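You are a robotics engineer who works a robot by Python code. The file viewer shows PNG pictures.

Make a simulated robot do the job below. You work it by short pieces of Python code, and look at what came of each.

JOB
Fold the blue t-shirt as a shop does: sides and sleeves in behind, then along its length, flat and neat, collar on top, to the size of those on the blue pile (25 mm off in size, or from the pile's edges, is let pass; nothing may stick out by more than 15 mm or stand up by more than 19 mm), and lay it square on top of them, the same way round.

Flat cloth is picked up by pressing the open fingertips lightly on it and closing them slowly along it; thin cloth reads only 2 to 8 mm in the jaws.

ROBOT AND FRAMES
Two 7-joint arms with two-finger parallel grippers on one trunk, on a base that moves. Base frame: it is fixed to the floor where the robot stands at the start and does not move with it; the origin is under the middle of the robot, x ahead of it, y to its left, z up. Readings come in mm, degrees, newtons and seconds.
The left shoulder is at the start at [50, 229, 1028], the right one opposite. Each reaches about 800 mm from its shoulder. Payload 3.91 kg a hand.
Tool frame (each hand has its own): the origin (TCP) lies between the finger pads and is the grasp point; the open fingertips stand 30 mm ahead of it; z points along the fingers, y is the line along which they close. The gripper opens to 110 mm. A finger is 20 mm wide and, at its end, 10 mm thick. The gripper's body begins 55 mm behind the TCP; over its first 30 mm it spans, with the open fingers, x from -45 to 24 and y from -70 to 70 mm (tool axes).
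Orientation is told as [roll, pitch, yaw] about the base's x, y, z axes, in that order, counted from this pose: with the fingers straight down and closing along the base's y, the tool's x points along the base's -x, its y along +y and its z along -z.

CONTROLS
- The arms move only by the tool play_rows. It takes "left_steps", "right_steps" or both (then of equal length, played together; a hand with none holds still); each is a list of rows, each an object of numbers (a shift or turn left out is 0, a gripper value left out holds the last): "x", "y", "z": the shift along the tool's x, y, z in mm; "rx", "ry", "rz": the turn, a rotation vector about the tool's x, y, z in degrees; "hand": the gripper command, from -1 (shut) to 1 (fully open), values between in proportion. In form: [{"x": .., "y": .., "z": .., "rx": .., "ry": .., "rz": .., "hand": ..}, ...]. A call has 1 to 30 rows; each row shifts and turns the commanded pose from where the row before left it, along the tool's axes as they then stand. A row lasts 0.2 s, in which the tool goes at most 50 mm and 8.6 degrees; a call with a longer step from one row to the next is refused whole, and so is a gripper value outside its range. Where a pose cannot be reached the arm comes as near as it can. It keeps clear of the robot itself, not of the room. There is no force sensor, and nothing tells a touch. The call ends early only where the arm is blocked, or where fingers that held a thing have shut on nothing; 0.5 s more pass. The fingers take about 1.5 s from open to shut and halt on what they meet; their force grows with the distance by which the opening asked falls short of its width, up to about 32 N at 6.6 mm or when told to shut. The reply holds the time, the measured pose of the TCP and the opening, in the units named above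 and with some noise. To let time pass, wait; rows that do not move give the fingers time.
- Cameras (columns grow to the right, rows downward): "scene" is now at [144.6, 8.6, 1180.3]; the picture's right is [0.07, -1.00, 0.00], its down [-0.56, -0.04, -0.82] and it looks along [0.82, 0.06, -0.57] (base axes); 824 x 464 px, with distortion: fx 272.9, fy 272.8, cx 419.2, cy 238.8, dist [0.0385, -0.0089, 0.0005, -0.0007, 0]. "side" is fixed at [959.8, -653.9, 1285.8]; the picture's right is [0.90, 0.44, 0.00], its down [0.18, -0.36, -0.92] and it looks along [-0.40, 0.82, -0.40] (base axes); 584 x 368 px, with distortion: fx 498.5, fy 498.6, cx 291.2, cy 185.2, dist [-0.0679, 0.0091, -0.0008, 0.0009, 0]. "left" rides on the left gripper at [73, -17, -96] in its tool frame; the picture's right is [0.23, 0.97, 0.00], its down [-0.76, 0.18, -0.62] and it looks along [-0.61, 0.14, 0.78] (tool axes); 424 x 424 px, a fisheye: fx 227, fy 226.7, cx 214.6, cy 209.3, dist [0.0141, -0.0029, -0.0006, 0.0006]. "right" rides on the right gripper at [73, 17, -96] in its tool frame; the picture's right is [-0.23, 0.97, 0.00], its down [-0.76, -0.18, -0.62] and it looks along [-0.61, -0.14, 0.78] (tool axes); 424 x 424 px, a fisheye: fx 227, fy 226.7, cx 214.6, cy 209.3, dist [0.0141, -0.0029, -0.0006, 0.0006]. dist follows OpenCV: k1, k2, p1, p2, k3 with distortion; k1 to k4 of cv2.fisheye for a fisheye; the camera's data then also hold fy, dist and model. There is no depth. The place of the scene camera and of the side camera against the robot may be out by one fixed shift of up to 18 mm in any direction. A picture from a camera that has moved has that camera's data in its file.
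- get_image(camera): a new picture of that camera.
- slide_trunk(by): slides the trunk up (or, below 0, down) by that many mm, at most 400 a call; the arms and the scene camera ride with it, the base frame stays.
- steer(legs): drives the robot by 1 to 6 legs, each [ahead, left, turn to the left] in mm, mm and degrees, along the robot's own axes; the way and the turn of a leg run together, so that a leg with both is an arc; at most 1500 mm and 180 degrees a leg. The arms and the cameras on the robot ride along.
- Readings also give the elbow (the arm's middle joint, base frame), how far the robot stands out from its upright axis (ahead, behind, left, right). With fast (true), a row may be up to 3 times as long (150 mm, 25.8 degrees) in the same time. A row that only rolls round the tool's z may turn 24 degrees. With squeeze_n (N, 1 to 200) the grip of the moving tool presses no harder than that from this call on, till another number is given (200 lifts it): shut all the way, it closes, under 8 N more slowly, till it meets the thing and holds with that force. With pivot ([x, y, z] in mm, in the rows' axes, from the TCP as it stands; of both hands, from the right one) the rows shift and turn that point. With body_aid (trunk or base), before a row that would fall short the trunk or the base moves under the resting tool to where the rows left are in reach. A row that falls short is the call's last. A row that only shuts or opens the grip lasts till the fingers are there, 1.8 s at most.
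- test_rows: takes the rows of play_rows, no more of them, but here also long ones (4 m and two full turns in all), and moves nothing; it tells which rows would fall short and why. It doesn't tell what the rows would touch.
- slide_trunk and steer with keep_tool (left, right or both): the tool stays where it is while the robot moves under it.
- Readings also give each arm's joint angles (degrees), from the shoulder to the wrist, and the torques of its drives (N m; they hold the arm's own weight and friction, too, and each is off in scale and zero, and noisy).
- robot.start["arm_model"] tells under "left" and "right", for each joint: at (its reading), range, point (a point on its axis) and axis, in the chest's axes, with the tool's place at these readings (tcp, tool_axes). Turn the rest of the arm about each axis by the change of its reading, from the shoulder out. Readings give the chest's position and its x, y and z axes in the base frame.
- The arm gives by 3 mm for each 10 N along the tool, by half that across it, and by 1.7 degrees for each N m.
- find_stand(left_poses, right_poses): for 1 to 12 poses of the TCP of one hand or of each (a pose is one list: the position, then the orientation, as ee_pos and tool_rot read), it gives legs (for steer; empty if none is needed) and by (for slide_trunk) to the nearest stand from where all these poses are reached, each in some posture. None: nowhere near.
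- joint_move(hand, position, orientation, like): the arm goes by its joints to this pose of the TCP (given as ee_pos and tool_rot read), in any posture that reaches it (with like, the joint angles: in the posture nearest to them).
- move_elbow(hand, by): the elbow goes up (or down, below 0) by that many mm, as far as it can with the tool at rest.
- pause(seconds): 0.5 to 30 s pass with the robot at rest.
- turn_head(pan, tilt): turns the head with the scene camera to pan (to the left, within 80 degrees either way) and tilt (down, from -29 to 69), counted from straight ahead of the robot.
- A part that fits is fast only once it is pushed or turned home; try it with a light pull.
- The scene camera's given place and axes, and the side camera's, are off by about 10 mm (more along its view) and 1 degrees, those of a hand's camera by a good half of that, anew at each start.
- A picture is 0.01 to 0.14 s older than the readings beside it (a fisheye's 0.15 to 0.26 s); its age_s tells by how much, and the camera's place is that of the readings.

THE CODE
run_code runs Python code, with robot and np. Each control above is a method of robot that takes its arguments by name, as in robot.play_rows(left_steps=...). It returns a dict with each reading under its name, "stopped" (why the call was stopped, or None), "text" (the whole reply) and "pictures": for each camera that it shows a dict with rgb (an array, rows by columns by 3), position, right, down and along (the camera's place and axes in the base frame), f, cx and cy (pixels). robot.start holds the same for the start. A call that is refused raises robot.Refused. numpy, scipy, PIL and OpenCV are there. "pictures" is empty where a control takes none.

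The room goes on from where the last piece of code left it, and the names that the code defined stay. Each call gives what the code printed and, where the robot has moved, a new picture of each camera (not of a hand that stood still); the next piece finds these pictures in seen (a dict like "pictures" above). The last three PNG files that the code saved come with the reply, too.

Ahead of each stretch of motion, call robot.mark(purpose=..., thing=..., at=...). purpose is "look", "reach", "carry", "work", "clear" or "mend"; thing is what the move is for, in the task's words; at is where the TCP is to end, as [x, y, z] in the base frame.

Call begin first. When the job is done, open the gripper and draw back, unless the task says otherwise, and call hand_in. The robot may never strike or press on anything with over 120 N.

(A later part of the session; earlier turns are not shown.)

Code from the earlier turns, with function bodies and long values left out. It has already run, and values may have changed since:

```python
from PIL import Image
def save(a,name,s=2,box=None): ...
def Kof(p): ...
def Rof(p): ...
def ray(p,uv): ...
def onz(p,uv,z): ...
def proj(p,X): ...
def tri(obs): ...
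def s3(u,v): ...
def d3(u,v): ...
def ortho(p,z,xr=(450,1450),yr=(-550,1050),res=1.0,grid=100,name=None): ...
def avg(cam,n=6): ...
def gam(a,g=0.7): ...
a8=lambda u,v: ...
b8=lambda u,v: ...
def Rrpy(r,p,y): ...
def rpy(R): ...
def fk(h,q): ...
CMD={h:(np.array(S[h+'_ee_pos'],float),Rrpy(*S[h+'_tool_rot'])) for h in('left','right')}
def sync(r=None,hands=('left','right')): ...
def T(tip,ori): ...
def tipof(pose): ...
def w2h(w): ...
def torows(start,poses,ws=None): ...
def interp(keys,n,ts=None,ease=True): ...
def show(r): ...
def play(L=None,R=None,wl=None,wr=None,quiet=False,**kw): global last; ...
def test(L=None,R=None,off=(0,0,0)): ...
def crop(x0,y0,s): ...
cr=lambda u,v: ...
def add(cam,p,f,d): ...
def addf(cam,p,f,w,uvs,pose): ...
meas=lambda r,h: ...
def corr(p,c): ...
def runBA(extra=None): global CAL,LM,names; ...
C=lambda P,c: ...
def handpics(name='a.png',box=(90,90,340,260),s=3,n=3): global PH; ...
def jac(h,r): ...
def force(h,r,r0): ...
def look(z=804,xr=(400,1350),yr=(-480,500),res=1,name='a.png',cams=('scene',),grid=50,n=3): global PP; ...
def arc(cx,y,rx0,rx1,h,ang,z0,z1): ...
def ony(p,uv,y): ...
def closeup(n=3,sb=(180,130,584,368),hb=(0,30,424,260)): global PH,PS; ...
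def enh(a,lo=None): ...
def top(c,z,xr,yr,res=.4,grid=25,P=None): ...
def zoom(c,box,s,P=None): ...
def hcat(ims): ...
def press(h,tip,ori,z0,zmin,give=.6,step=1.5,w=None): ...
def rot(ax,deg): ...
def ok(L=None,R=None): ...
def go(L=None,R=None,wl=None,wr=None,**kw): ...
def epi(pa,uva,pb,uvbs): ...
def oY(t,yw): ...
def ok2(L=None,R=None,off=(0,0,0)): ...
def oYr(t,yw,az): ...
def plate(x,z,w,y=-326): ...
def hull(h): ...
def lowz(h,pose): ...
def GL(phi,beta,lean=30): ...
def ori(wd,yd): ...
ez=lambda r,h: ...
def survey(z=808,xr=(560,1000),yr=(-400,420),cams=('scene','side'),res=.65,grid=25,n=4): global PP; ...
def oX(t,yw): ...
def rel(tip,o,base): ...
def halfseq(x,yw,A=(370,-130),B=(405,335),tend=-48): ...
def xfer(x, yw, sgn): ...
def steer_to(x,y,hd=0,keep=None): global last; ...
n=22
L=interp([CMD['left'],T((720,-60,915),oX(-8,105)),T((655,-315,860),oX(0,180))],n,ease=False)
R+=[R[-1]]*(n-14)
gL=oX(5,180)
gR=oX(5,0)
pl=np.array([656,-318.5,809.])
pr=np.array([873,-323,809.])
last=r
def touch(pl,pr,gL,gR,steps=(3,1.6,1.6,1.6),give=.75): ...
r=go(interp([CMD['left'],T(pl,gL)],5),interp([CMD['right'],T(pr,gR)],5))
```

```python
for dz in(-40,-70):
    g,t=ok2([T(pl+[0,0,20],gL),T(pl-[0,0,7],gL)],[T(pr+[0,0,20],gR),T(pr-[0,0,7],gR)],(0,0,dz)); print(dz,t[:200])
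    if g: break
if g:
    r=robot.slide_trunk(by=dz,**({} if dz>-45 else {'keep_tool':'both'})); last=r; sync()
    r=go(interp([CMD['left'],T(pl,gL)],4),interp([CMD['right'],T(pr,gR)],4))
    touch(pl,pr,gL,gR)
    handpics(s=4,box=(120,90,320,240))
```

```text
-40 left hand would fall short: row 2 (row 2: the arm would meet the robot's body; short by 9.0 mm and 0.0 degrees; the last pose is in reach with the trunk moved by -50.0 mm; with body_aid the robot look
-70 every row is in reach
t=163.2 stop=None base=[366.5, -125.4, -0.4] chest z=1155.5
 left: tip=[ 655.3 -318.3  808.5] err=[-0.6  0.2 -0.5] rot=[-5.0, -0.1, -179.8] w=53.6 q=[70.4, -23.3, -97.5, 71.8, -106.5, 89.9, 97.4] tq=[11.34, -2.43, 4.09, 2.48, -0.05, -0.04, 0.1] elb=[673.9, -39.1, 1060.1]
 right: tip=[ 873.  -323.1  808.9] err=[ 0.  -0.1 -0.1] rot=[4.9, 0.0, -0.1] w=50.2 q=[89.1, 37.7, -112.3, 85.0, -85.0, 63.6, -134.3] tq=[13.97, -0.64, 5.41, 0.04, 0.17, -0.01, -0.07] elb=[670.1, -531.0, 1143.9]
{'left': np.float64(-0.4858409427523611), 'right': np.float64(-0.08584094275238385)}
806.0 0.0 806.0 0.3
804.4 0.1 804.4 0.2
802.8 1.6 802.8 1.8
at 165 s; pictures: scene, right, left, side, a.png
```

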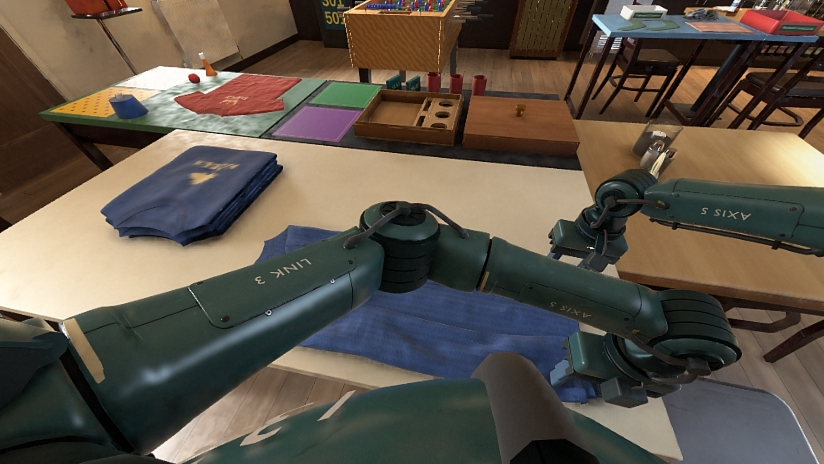

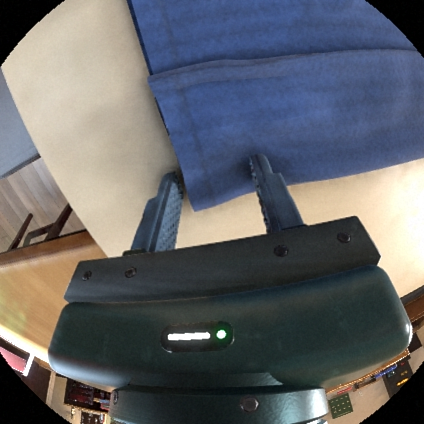

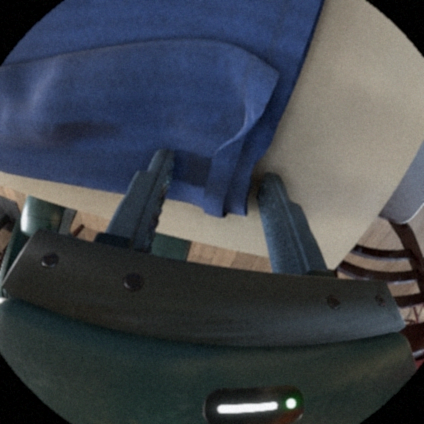

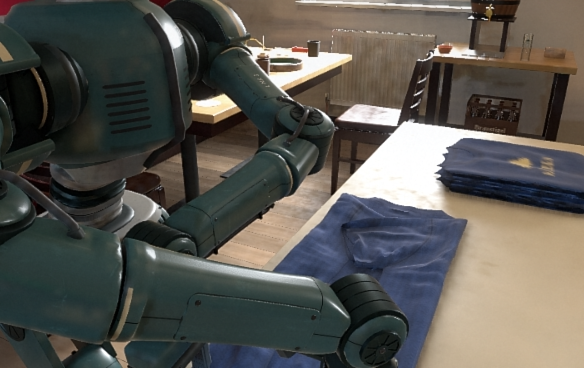

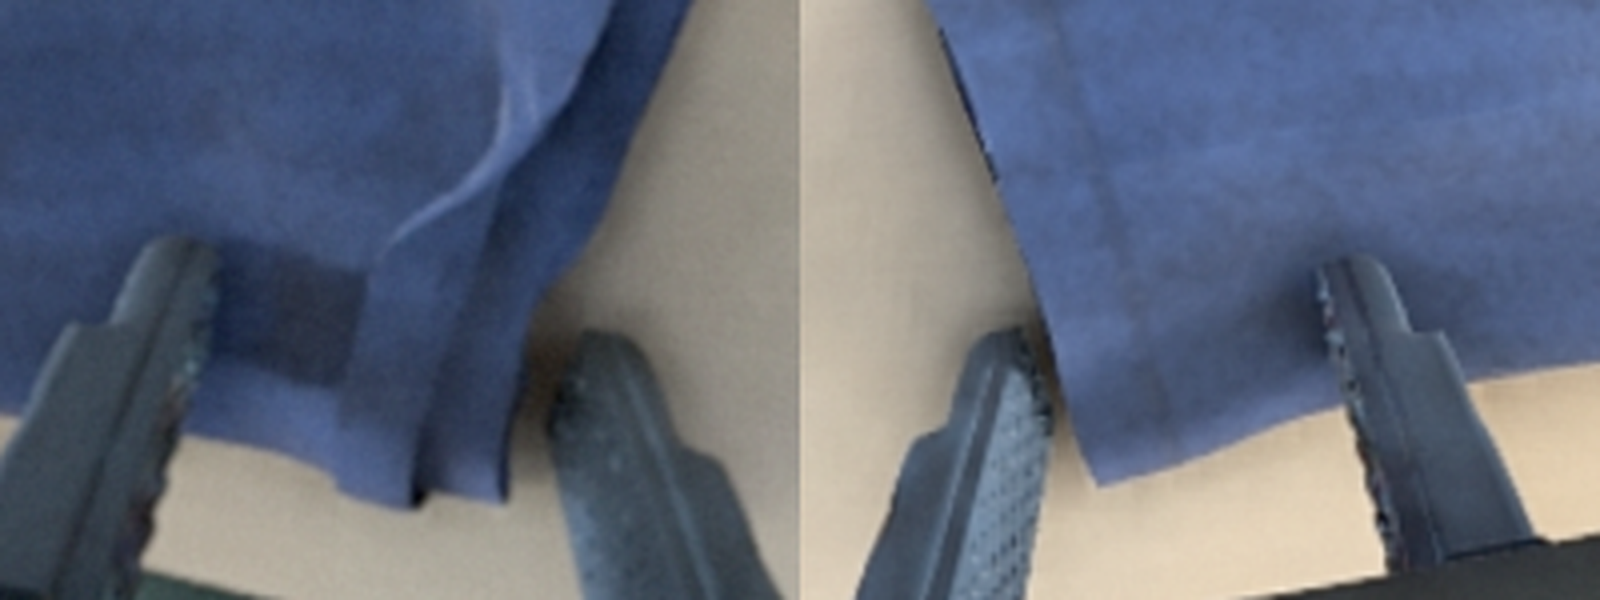

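```python
robot.mark(purpose='work',thing='blue t-shirt, pinch the hem corners',at=[873,-302,834])
fr=[.88,.76,.64,.52,.40,.28]
wl=[54*f for f in fr]+[0,0,0]; wr=[50*f for f in fr]+[0,0,0]
L=[T(pl+[0,(54-max(w,8))/2,.2*(i+1)],gL) for i,w in enumerate(wl)]; R=[T(pr+[0,(50-max(w,8))/2,.2*(i+1)],gR) for i,w in enumerate(wr)]
r=go(L,R,wl,wr)
handpics(s=4,box=(120,70,320,240))
```

```text
t=166.8 stop=None base=[366.5, -125.4, -0.4] chest z=1155.4
 left: tip=[ 655.1 -296.4  805.1] err=[-1.1 -1.1  0.5] rot=[-5.3, 0.3, -180.0] w=7.8 q=[69.9, -19.2, -97.6, 77.5, -107.8, 90.6, 98.9] tq=[10.7, -1.81, 3.83, 1.71, 0.01, 0.12, 0.04] elb=[682.1, -19.0, 1055.1]
 right: tip=[ 873.4 -302.4  805.6] err=[ 0.2 -0.5  1. ] rot=[5.2, -0.3, 0.0] w=6.5 q=[88.4, 35.1, -111.9, 84.6, -85.6, 63.1, -132.1] tq=[12.29, -1.28, 4.31, 0.69, 0.17, -0.17, -0.09] elb=[676.9, -519.0, 1140.7]
at 167 s; pictures: scene, right, left, side, a.png
```

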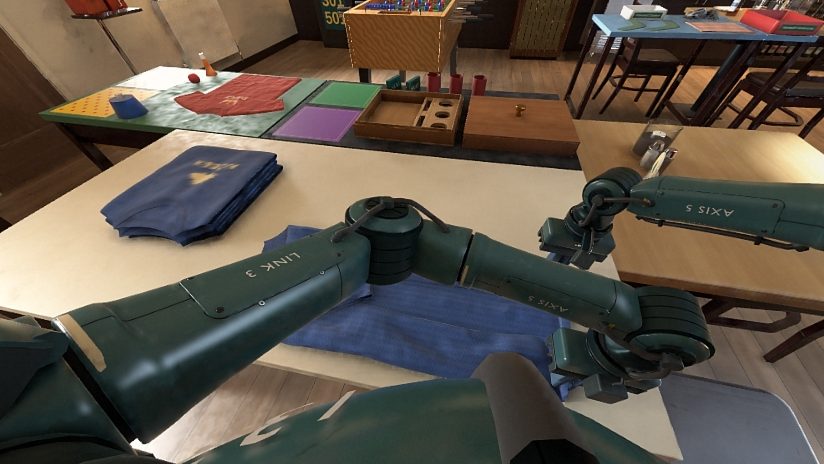

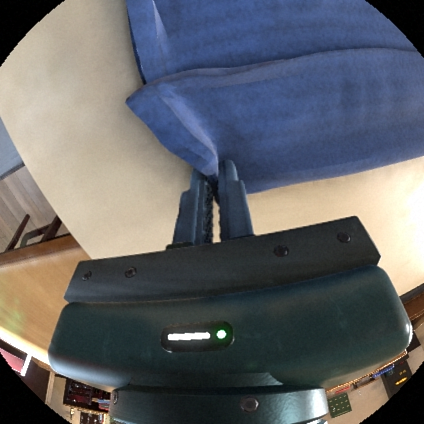

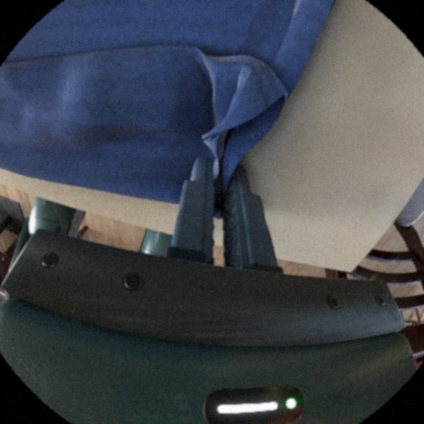

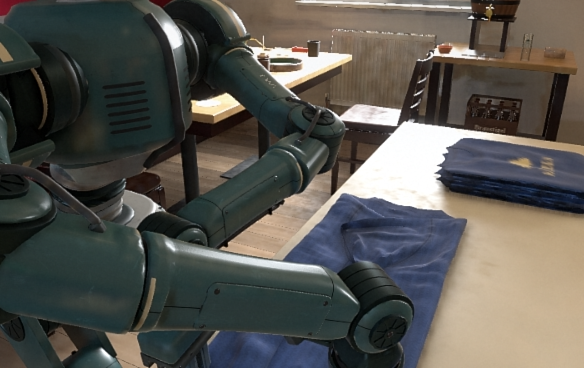

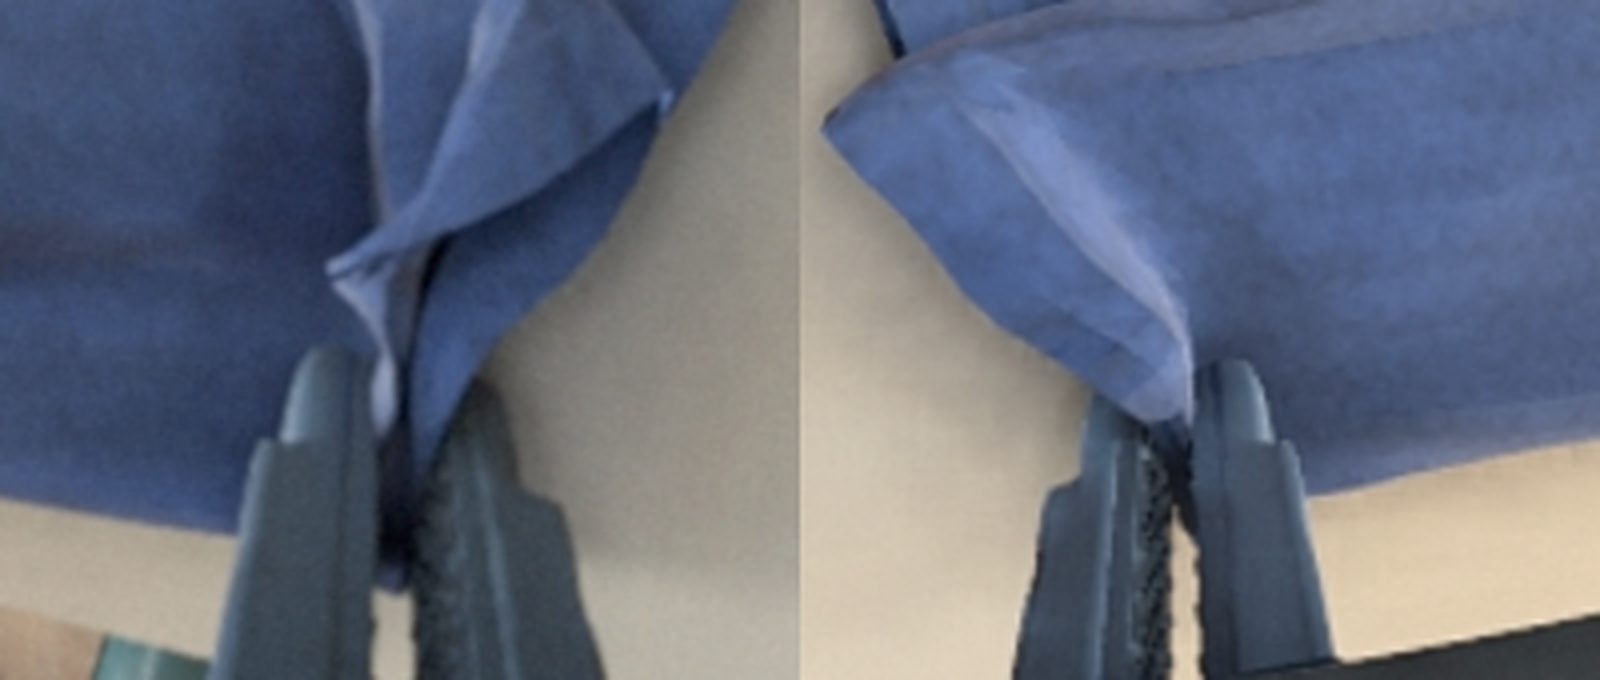

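```python
robot.mark(purpose='work',thing='blue t-shirt, fold along its length',at=[873,297,855])
n=16; path=[(-275,860,8),(-235,915,10),(-175,972,6),(-115,1008,0)]
L=interp([CMD['left']]+[T((656,y+4,z),oX(t,180)) for y,z,t in path],n)
R=interp([CMD['right']]+[T((873,y-2,z),oX(t,0)) for y,z,t in path],n)
r=go(L,R)
p=avg('side',3); save(enh(p['rgb']),'a.png',3,(150,60,520,368))
```

```text
t=170.6 stop=None base=[366.5, -125.5, -0.4] chest z=1156.0
 left: tip=[ 654.5 -111.1 1007.9] err=[-1.4 -0.4 -0.1] rot=[-0.5, -0.1, -179.8] w=7.4 q=[94.3, 17.8, -79.1, 122.0, -79.8, 98.5, 105.6] tq=[12.24, 0.75, 4.34, -0.32, 0.04, -0.01, 0.05] elb=[714.1, 178.0, 1181.8]
 right: tip=[ 872.8 -115.9 1007.1] err=[-0.3  1.  -0.9] rot=[0.1, -0.1, -0.1] w=6.2 q=[106.3, 6.3, -101.9, 70.2, -71.4, 86.3, -118.4] tq=[15.65, 1.36, 5.38, -1.04, 0.07, 0.07, -0.09] elb=[712.0, -371.1, 1239.0]
at 173 s; pictures: scene, right, left, side, a.png
```

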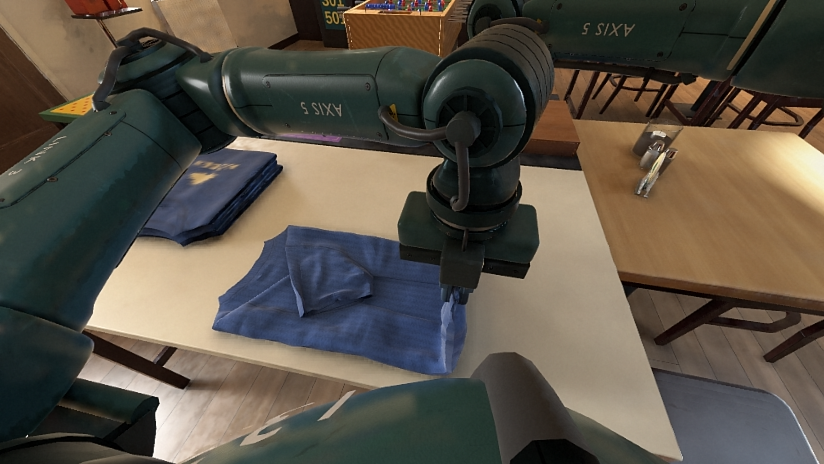

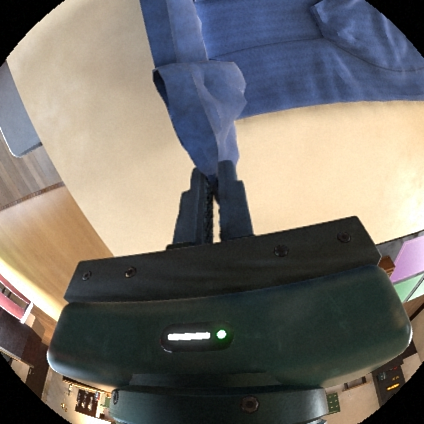

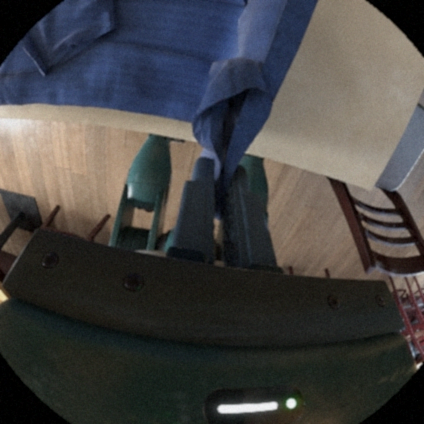

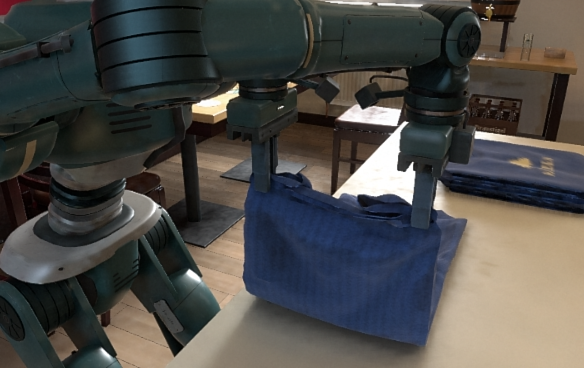

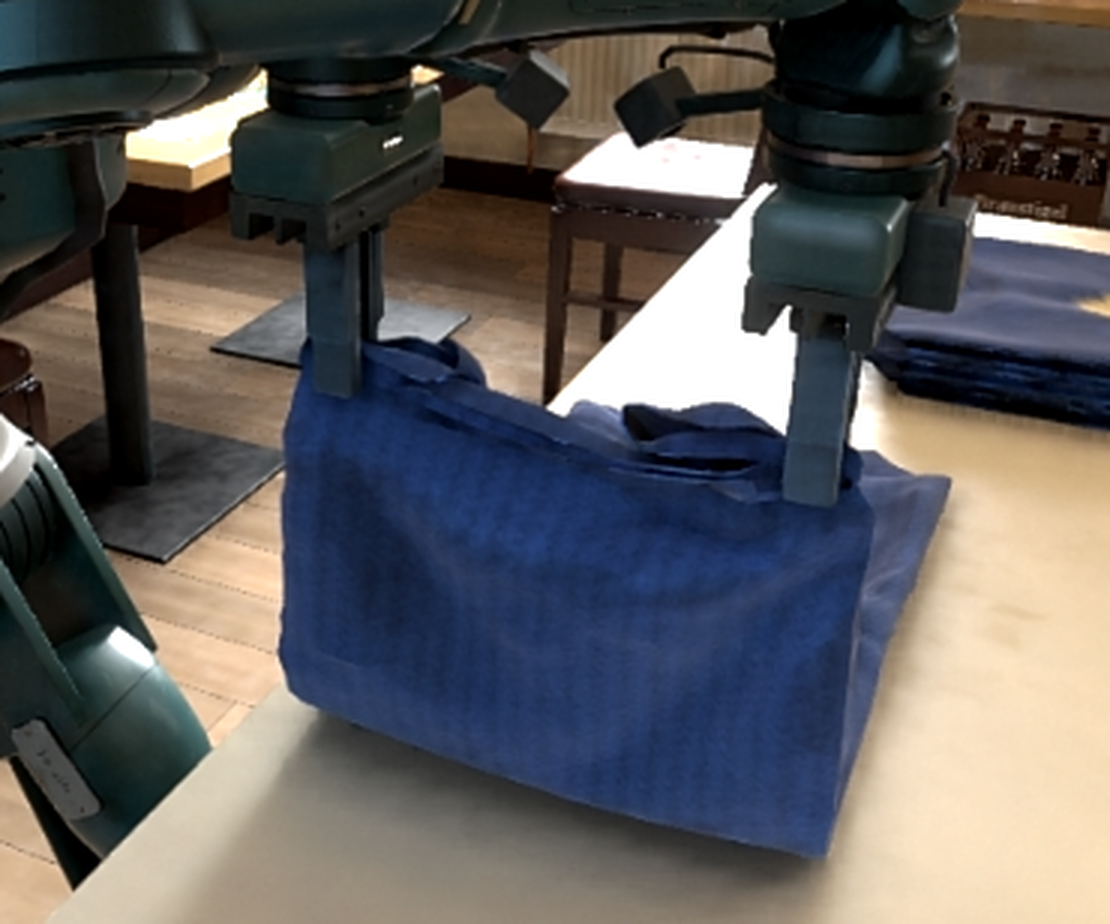

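```python
L=interp([CMD['left'],T((656,-58,1033),oX(-8,180))],4); R=interp([CMD['right'],T((873,-60,1033),oX(-8,0))],4)
r=go(L,R,quiet=True)
r=steer_to(366.5,35,-0.4)
p=avg('side',3); save(enh(p['rgb']),'a.png',3,(150,60,520,368))
b0=np.array(last['robot x, y, heading'][:2]+[0.])
for B in((398,300),(398,330),(385,345)):
    yl=tipof(CMD['left']); yr=tipof(CMD['right'])
    seq=lambda x,yw,p:[rel(p,oX(-8,yw),B),rel((x,180,1000),oX(-25,yw),B),rel((x,245,920),oX(-40,yw),B),rel((x,278,835),oX(-50,yw),B),rel((x,325,855),oX(-35,yw),B),rel((x,300,815),oX(0,yw),B)]
    print(B,[x[:160] for x in ok2(seq(656,180,yl),seq(873,0,yr))[1].split('\n')])
```

```text
t=181.5 stop=None base=[359.3, 30.2, 0.1] chest z=1155.9
 left: tip=[ 652.2  100.9 1032.6] err=[ -3.9 158.7  -0.4] rot=[7.7, 0.1, -179.7] w=7.4 q=[92.6, 34.2, -71.1, 131.2, -76.1, 96.1, 99.3] tq=[11.21, 0.02, 4.01, -1.01, 0.0, -0.18, 0.04] elb=[679.0, 420.0, 1175.0]
 right: tip=[ 870.1  100.1 1032. ] err=[ -3.1 160.   -1. ] rot=[-7.9, -0.3, 0.0] w=6.2 q=[107.9, -11.0, -102.4, 50.3, -70.8, 96.1, -120.9] tq=[14.86, 2.16, 3.81, -1.71, -0.05, 0.11, -0.12] elb=[700.0, -119.0, 1244.0]
(398, 300) ['every row is in reach']
(398, 330) ['every row is in reach']
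(385, 345) ['left hand would fall short: row 1 (row 1: joint 2 at its end (1 is at the shoulder); short by 5.0 mm and 0.0 degrees; another posture of the arm reaches the las']
at 183 s; pictures: scene, right, left, side, a.png
```

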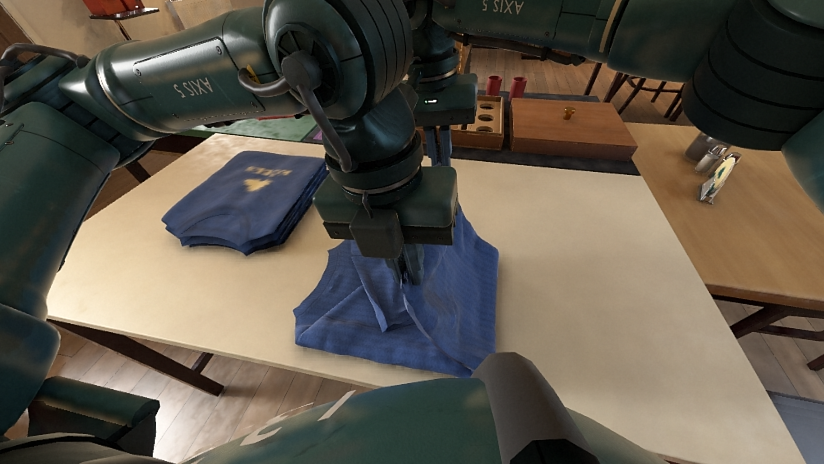

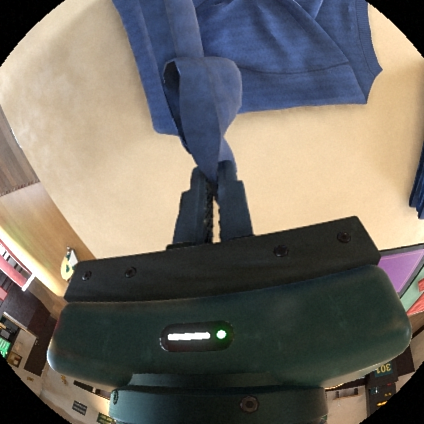

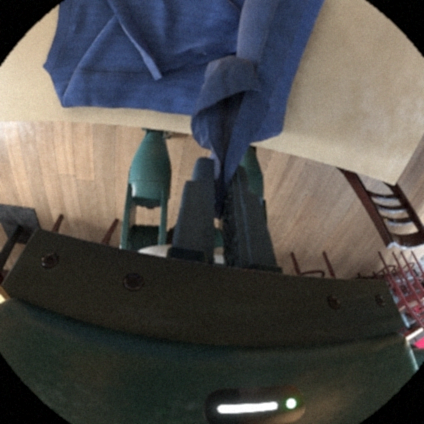

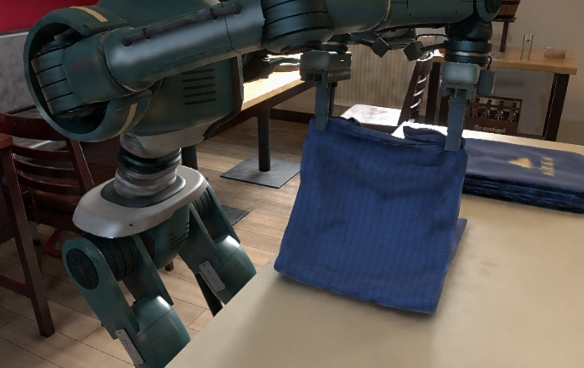

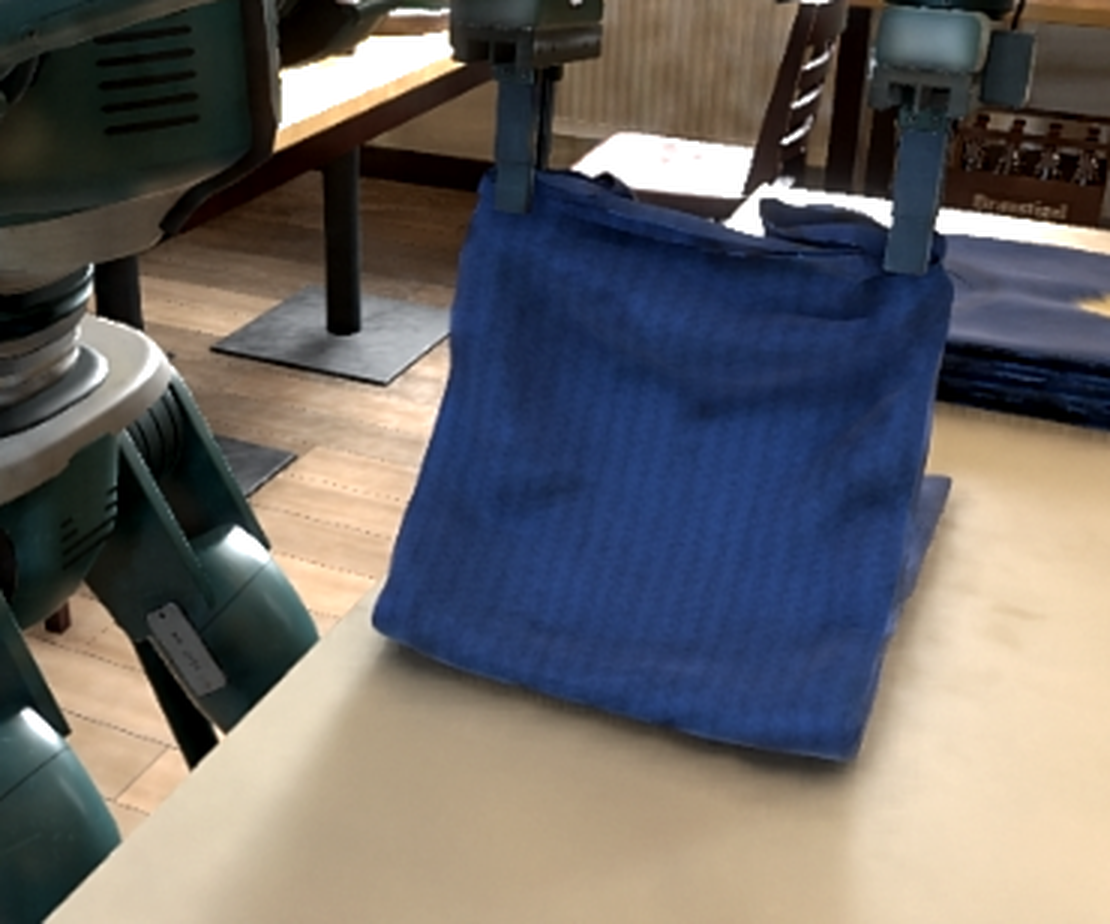

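```python
r=steer_to(394,305,0,keep='both')
n=15; path=[(165,998,-24),(222,935,-38),(255,868,-48)]
L=interp([CMD['left']]+[T((654,y-1,z),oX(t,180)) for y,z,t in path],n)
R=interp([CMD['right']]+[T((872,y+1,z),oX(t,0)) for y,z,t in path],n)
r=go(L,R)
PP={c:avg(c,4) for c in('left','right','side','scene')}
save(enh(PP['side']['rgb']),'a.png',4,(240,120,540,340))
Image.fromarray(hcat([top('left',812,(590,800),(-60,400),.6,25),top('right',812,(740,950),(-60,400),.6,25)])).save('b.png')
Image.fromarray(top('scene',812,(560,1000),(-100,450),.55,25)).save('c.png')
```

```text
t=188.8 stop=None base=[396.6, 312.7, -0.1] chest z=1156.0
 left: tip=[ 651.4  102.2 1032.5] err=[-0.8  1.3 -0.1] rot=[7.7, 0.1, -179.8] w=7.4 q=[99.7, -18.8, -79.4, 88.8, -83.5, 90.4, 109.2] tq=[10.59, 2.12, 4.99, -0.14, -0.1, -0.16, 0.07] elb=[730.0, 417.9, 1208.0]
 right: tip=[ 869.2  101.4 1031.8] err=[-0.9  1.3 -0.2] rot=[-7.9, -0.4, -0.2] w=6.2 q=[114.8, 39.0, -106.6, 96.8, -76.0, 93.7, -125.4] tq=[12.39, -1.2, 5.34, -1.45, -0.11, 0.11, -0.14] elb=[678.0, -101.0, 1256.9]
t=192.3 stop=None base=[396.6, 312.8, -0.1] chest z=1156.6
 left: tip=[654.1 254.6 867.8] err=[ 0.1  0.6 -0.2] rot=[48.0, 0.2, 179.9] w=6.8 q=[61.2, 39.3, -95.7, 133.6, -129.5, 40.9, 99.1] tq=[8.72, 0.88, 3.66, 4.19, -0.04, -0.84, 0.01] elb=[668.0, 718.0, 1033.0]
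 right: tip=[871.6 256.3 868.4] err=[-0.3  0.3  0.3] rot=[-48.1, 0.1, -0.1] w=6.2 q=[90.0, -16.8, -124.7, 53.3, -87.0, 107.2, -113.7] tq=[14.83, 0.18, 2.92, -1.16, -0.27, 0.57, -0.07] elb=[739.0, 183.9, 1145.2]
at 194 s; pictures: scene, right, left, side, a.png, b.png, c.png
```

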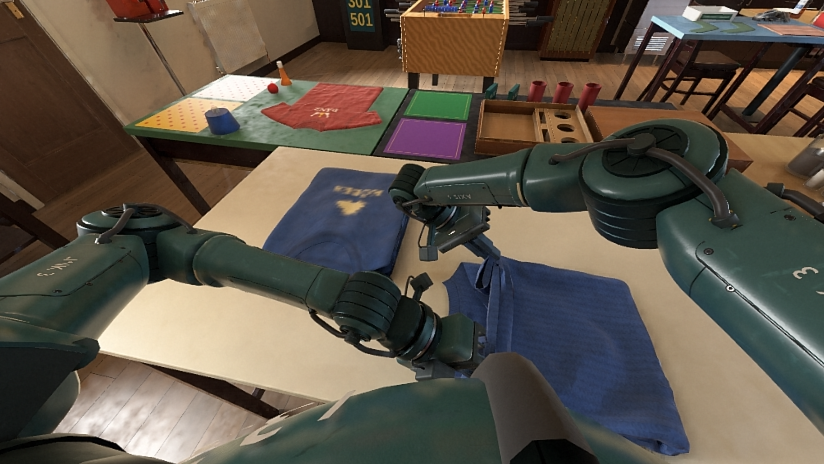

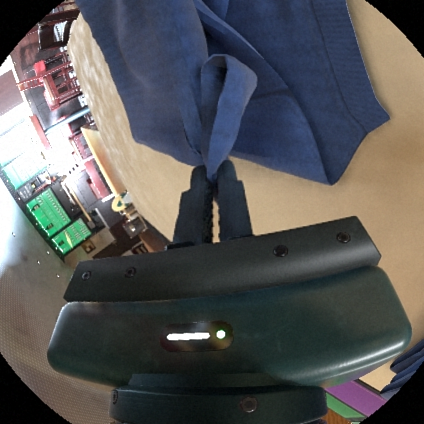

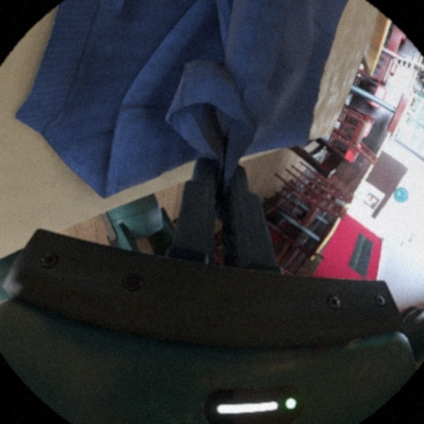

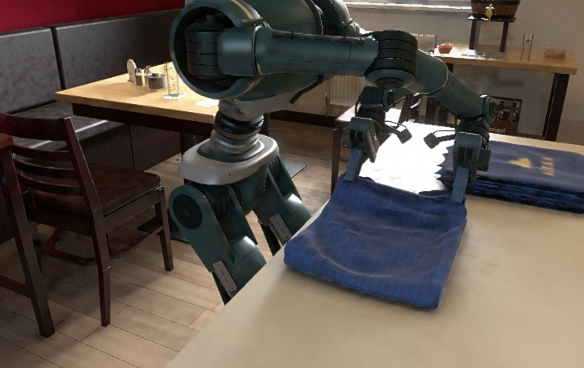

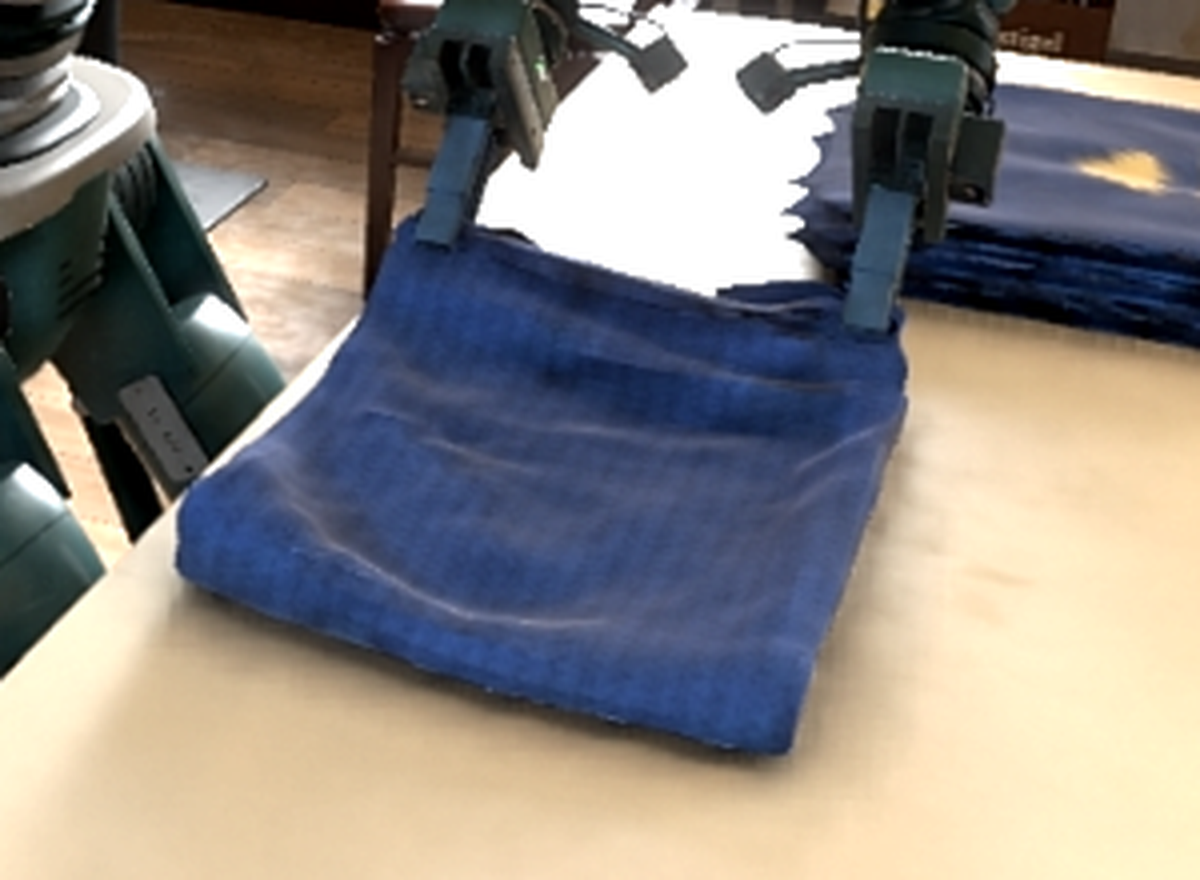

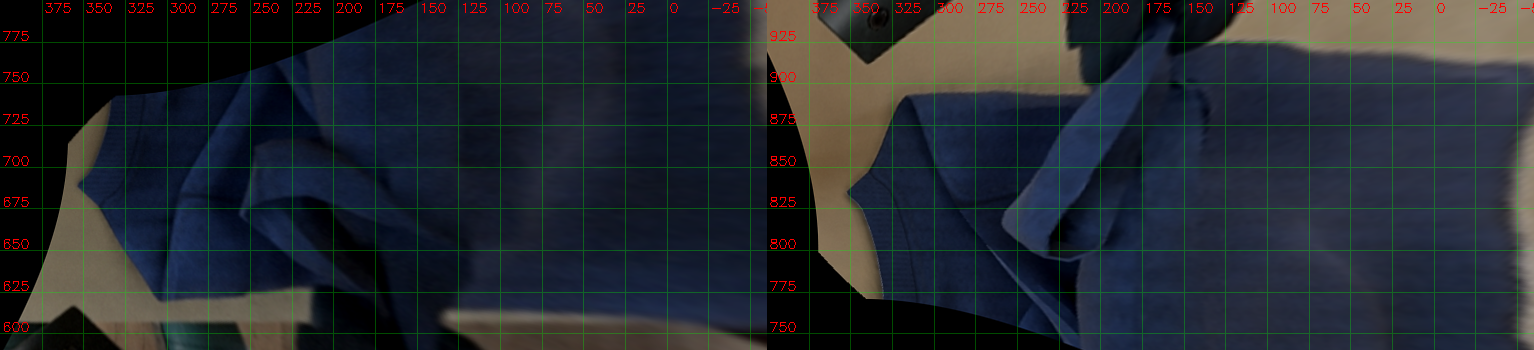

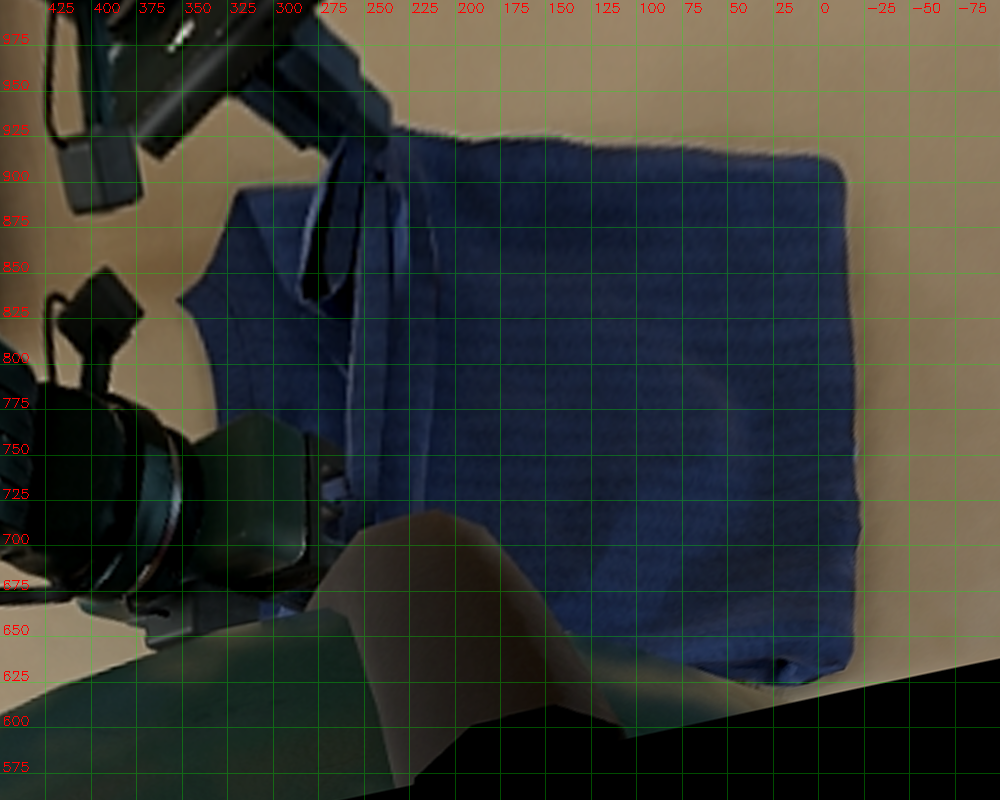

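```python
def z2_(c,box,s):
    a=PP[c]['rgb'][box[1]:box[3],box[0]:box[2]].astype(float); a=np.clip((a/np.percentile(a,85))**.8*200,0,255).astype(np.uint8)
    return np.array(Image.fromarray(a).resize((a.shape[1]*s,a.shape[0]*s),Image.LANCZOS))
Image.fromarray(hcat([z2_('left',(110,0,310,220),4),z2_('right',(120,0,320,220),4)])).save('a.png')
Image.fromarray(z2_('scene',(430,230,600,380),6)).save('b.png')
```

```text
at 194 s; pictures: a.png, b.png
```

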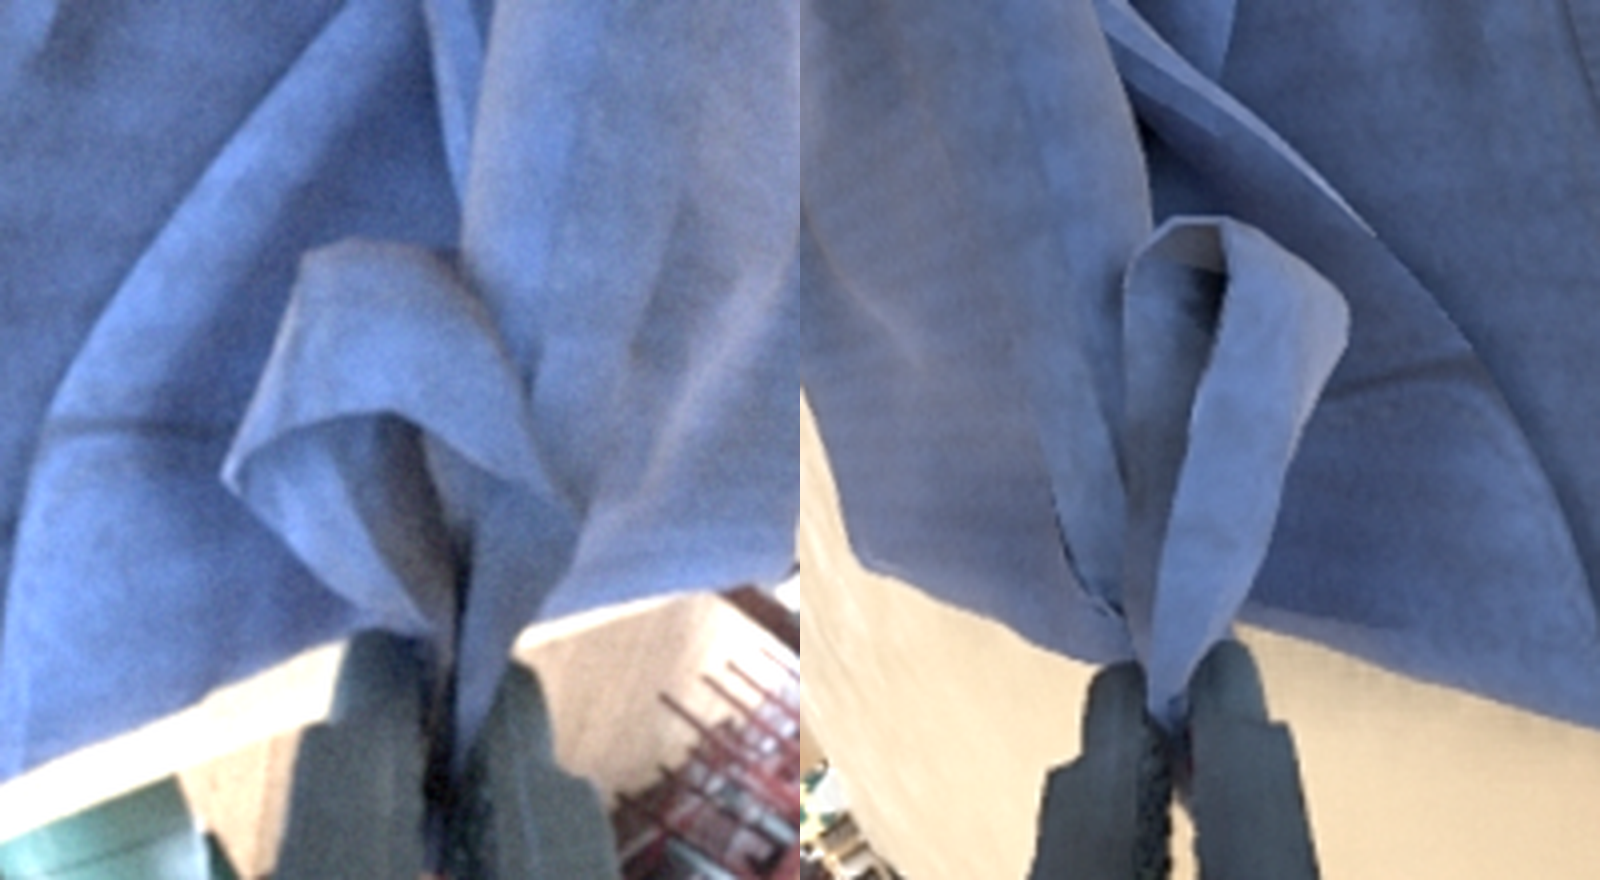

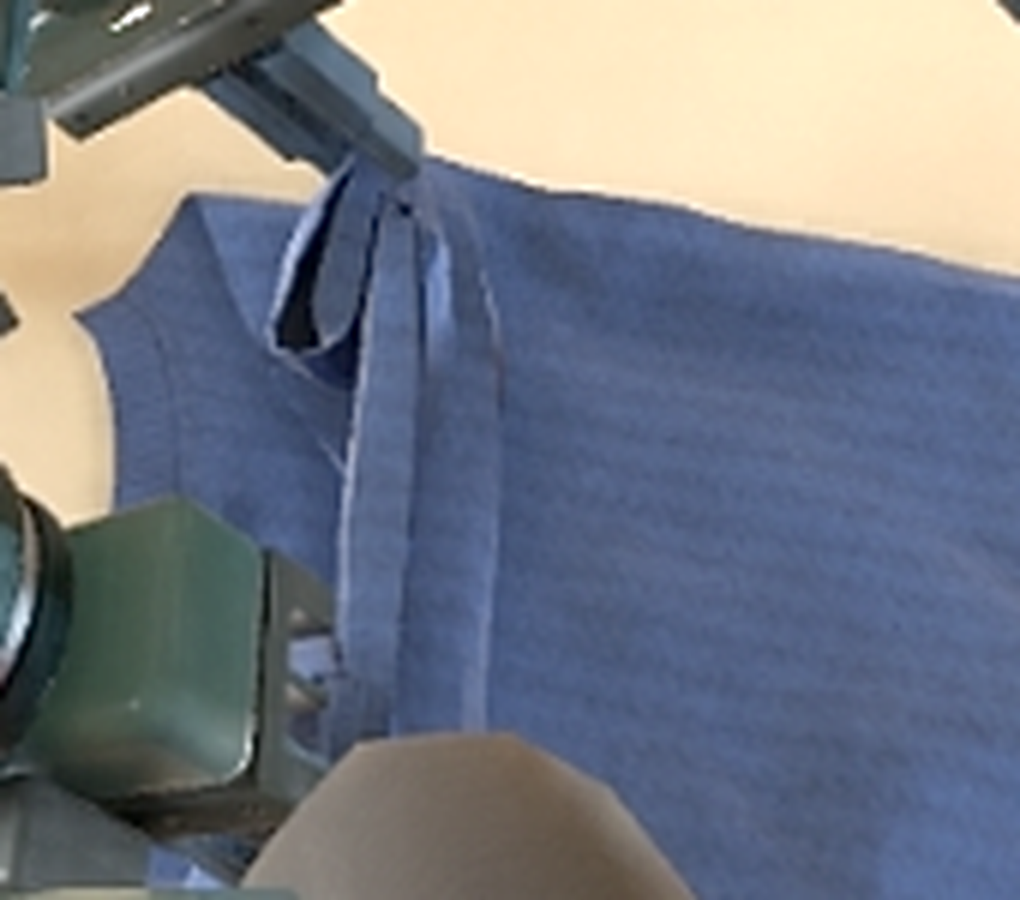

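```python
L=interp([CMD['left'],T((653,274,829),oX(-54,180))],6); R=interp([CMD['right'],T((872,277,829),oX(-54,0))],6)
if not ok(L,R):
    L=interp([CMD['left'],T((653,274,828),oX(-48,180))],6); R=interp([CMD['right'],T((872,277,828),oX(-48,0))],6)
r=go(L,R)
t0=rpy(CMD['right'][1])[0]
robot.mark(purpose='clear',thing='blue t-shirt, hem',at=[872,360,880])
ws=[16,22,26]+[28]*8
L=[CMD['left']]*2+interp([CMD['left'],T((653,300,832),oX(t0+10,180)),T((653,325,828),oX(-22,180)),T((653,352,824),oX(-8,180))],9,ease=False)
R=[CMD['right']]*2+interp([CMD['right'],T((872,302,832),oX(t0+10,0)),T((872,327,828),oX(-22,0)),T((872,354,824),oX(-8,0))],9,ease=False)
r=go(L,R,ws,ws)
PP={c:avg(c,4) for c in('left','right','side','scene')}
save(enh(PP['side']['rgb']),'a.png',4,(240,120,540,340))
Image.fromarray(hcat([z2_('left',(130,0,380,220),4),z2_('right',(60,0,300,220),4)])).save('b.png')
Image.fromarray(top('scene',815,(560,1000),(-100,450),.55,25)).save('c.png')
```

```text
NOT OK right hand would fall short: row 6 (row 6: joint 2, 6 at its end (1 is at the shoulder); short by 5.0 mm and 1.0 degrees; the last pose is in reach with the trunk moved by -50.0 mm; with body_aid the robot looks for a place from which the rows are in reach)
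t=195.4 stop=None base=[396.6, 312.8, -0.1] chest z=1156.2
 left: tip=[652.4 274.4 828.4] err=[-0.6  0.4  0.4] rot=[48.0, 0.1, 179.9] w=7.1 q=[58.0, 43.0, -99.9, 130.7, -132.1, 34.7, 94.3] tq=[8.26, 1.31, 3.53, 4.77, -0.1, -0.7, 0.05] elb=[650.0, 734.1, 1026.1]
 right: tip=[871.5 277.  827.9] err=[-0.4  0.  -0.2] rot=[-48.1, 0.1, -0.1] w=6.2 q=[81.2, -22.7, -125.4, 40.0, -92.1, 106.5, -117.4] tq=[13.83, -1.73, 2.14, -1.05, -0.28, 0.48, -0.1] elb=[722.0, 213.9, 1102.1]
t=208.6 stop=None base=[396.6, 312.8, -0.1] chest z=1155.2
 left: tip=[652.7 353.  824.5] err=[-0.4  1.   0.5] rot=[8.1, 0.1, -179.8] w=28.5 q=[74.9, 30.1, -102.7, 133.1, -115.8, 76.9, 106.2] tq=[10.41, 0.39, 3.82, 2.69, -0.07, -0.19, 0.02] elb=[715.1, 674.7, 1077.9]
 right: tip=[871.7 354.7 824.2] err=[-0.2  0.7  0.2] rot=[-8.1, 0.3, 0.3] w=29.1 q=[86.5, -4.9, -107.9, 64.8, -88.3, 80.3, -110.2] tq=[14.31, -0.28, 4.64, 0.12, 0.06, 0.14, -0.13] elb=[752.9, 124.1, 1129.9]
at 209 s; pictures: scene, right, left, side, a.png, b.png, c.png
```

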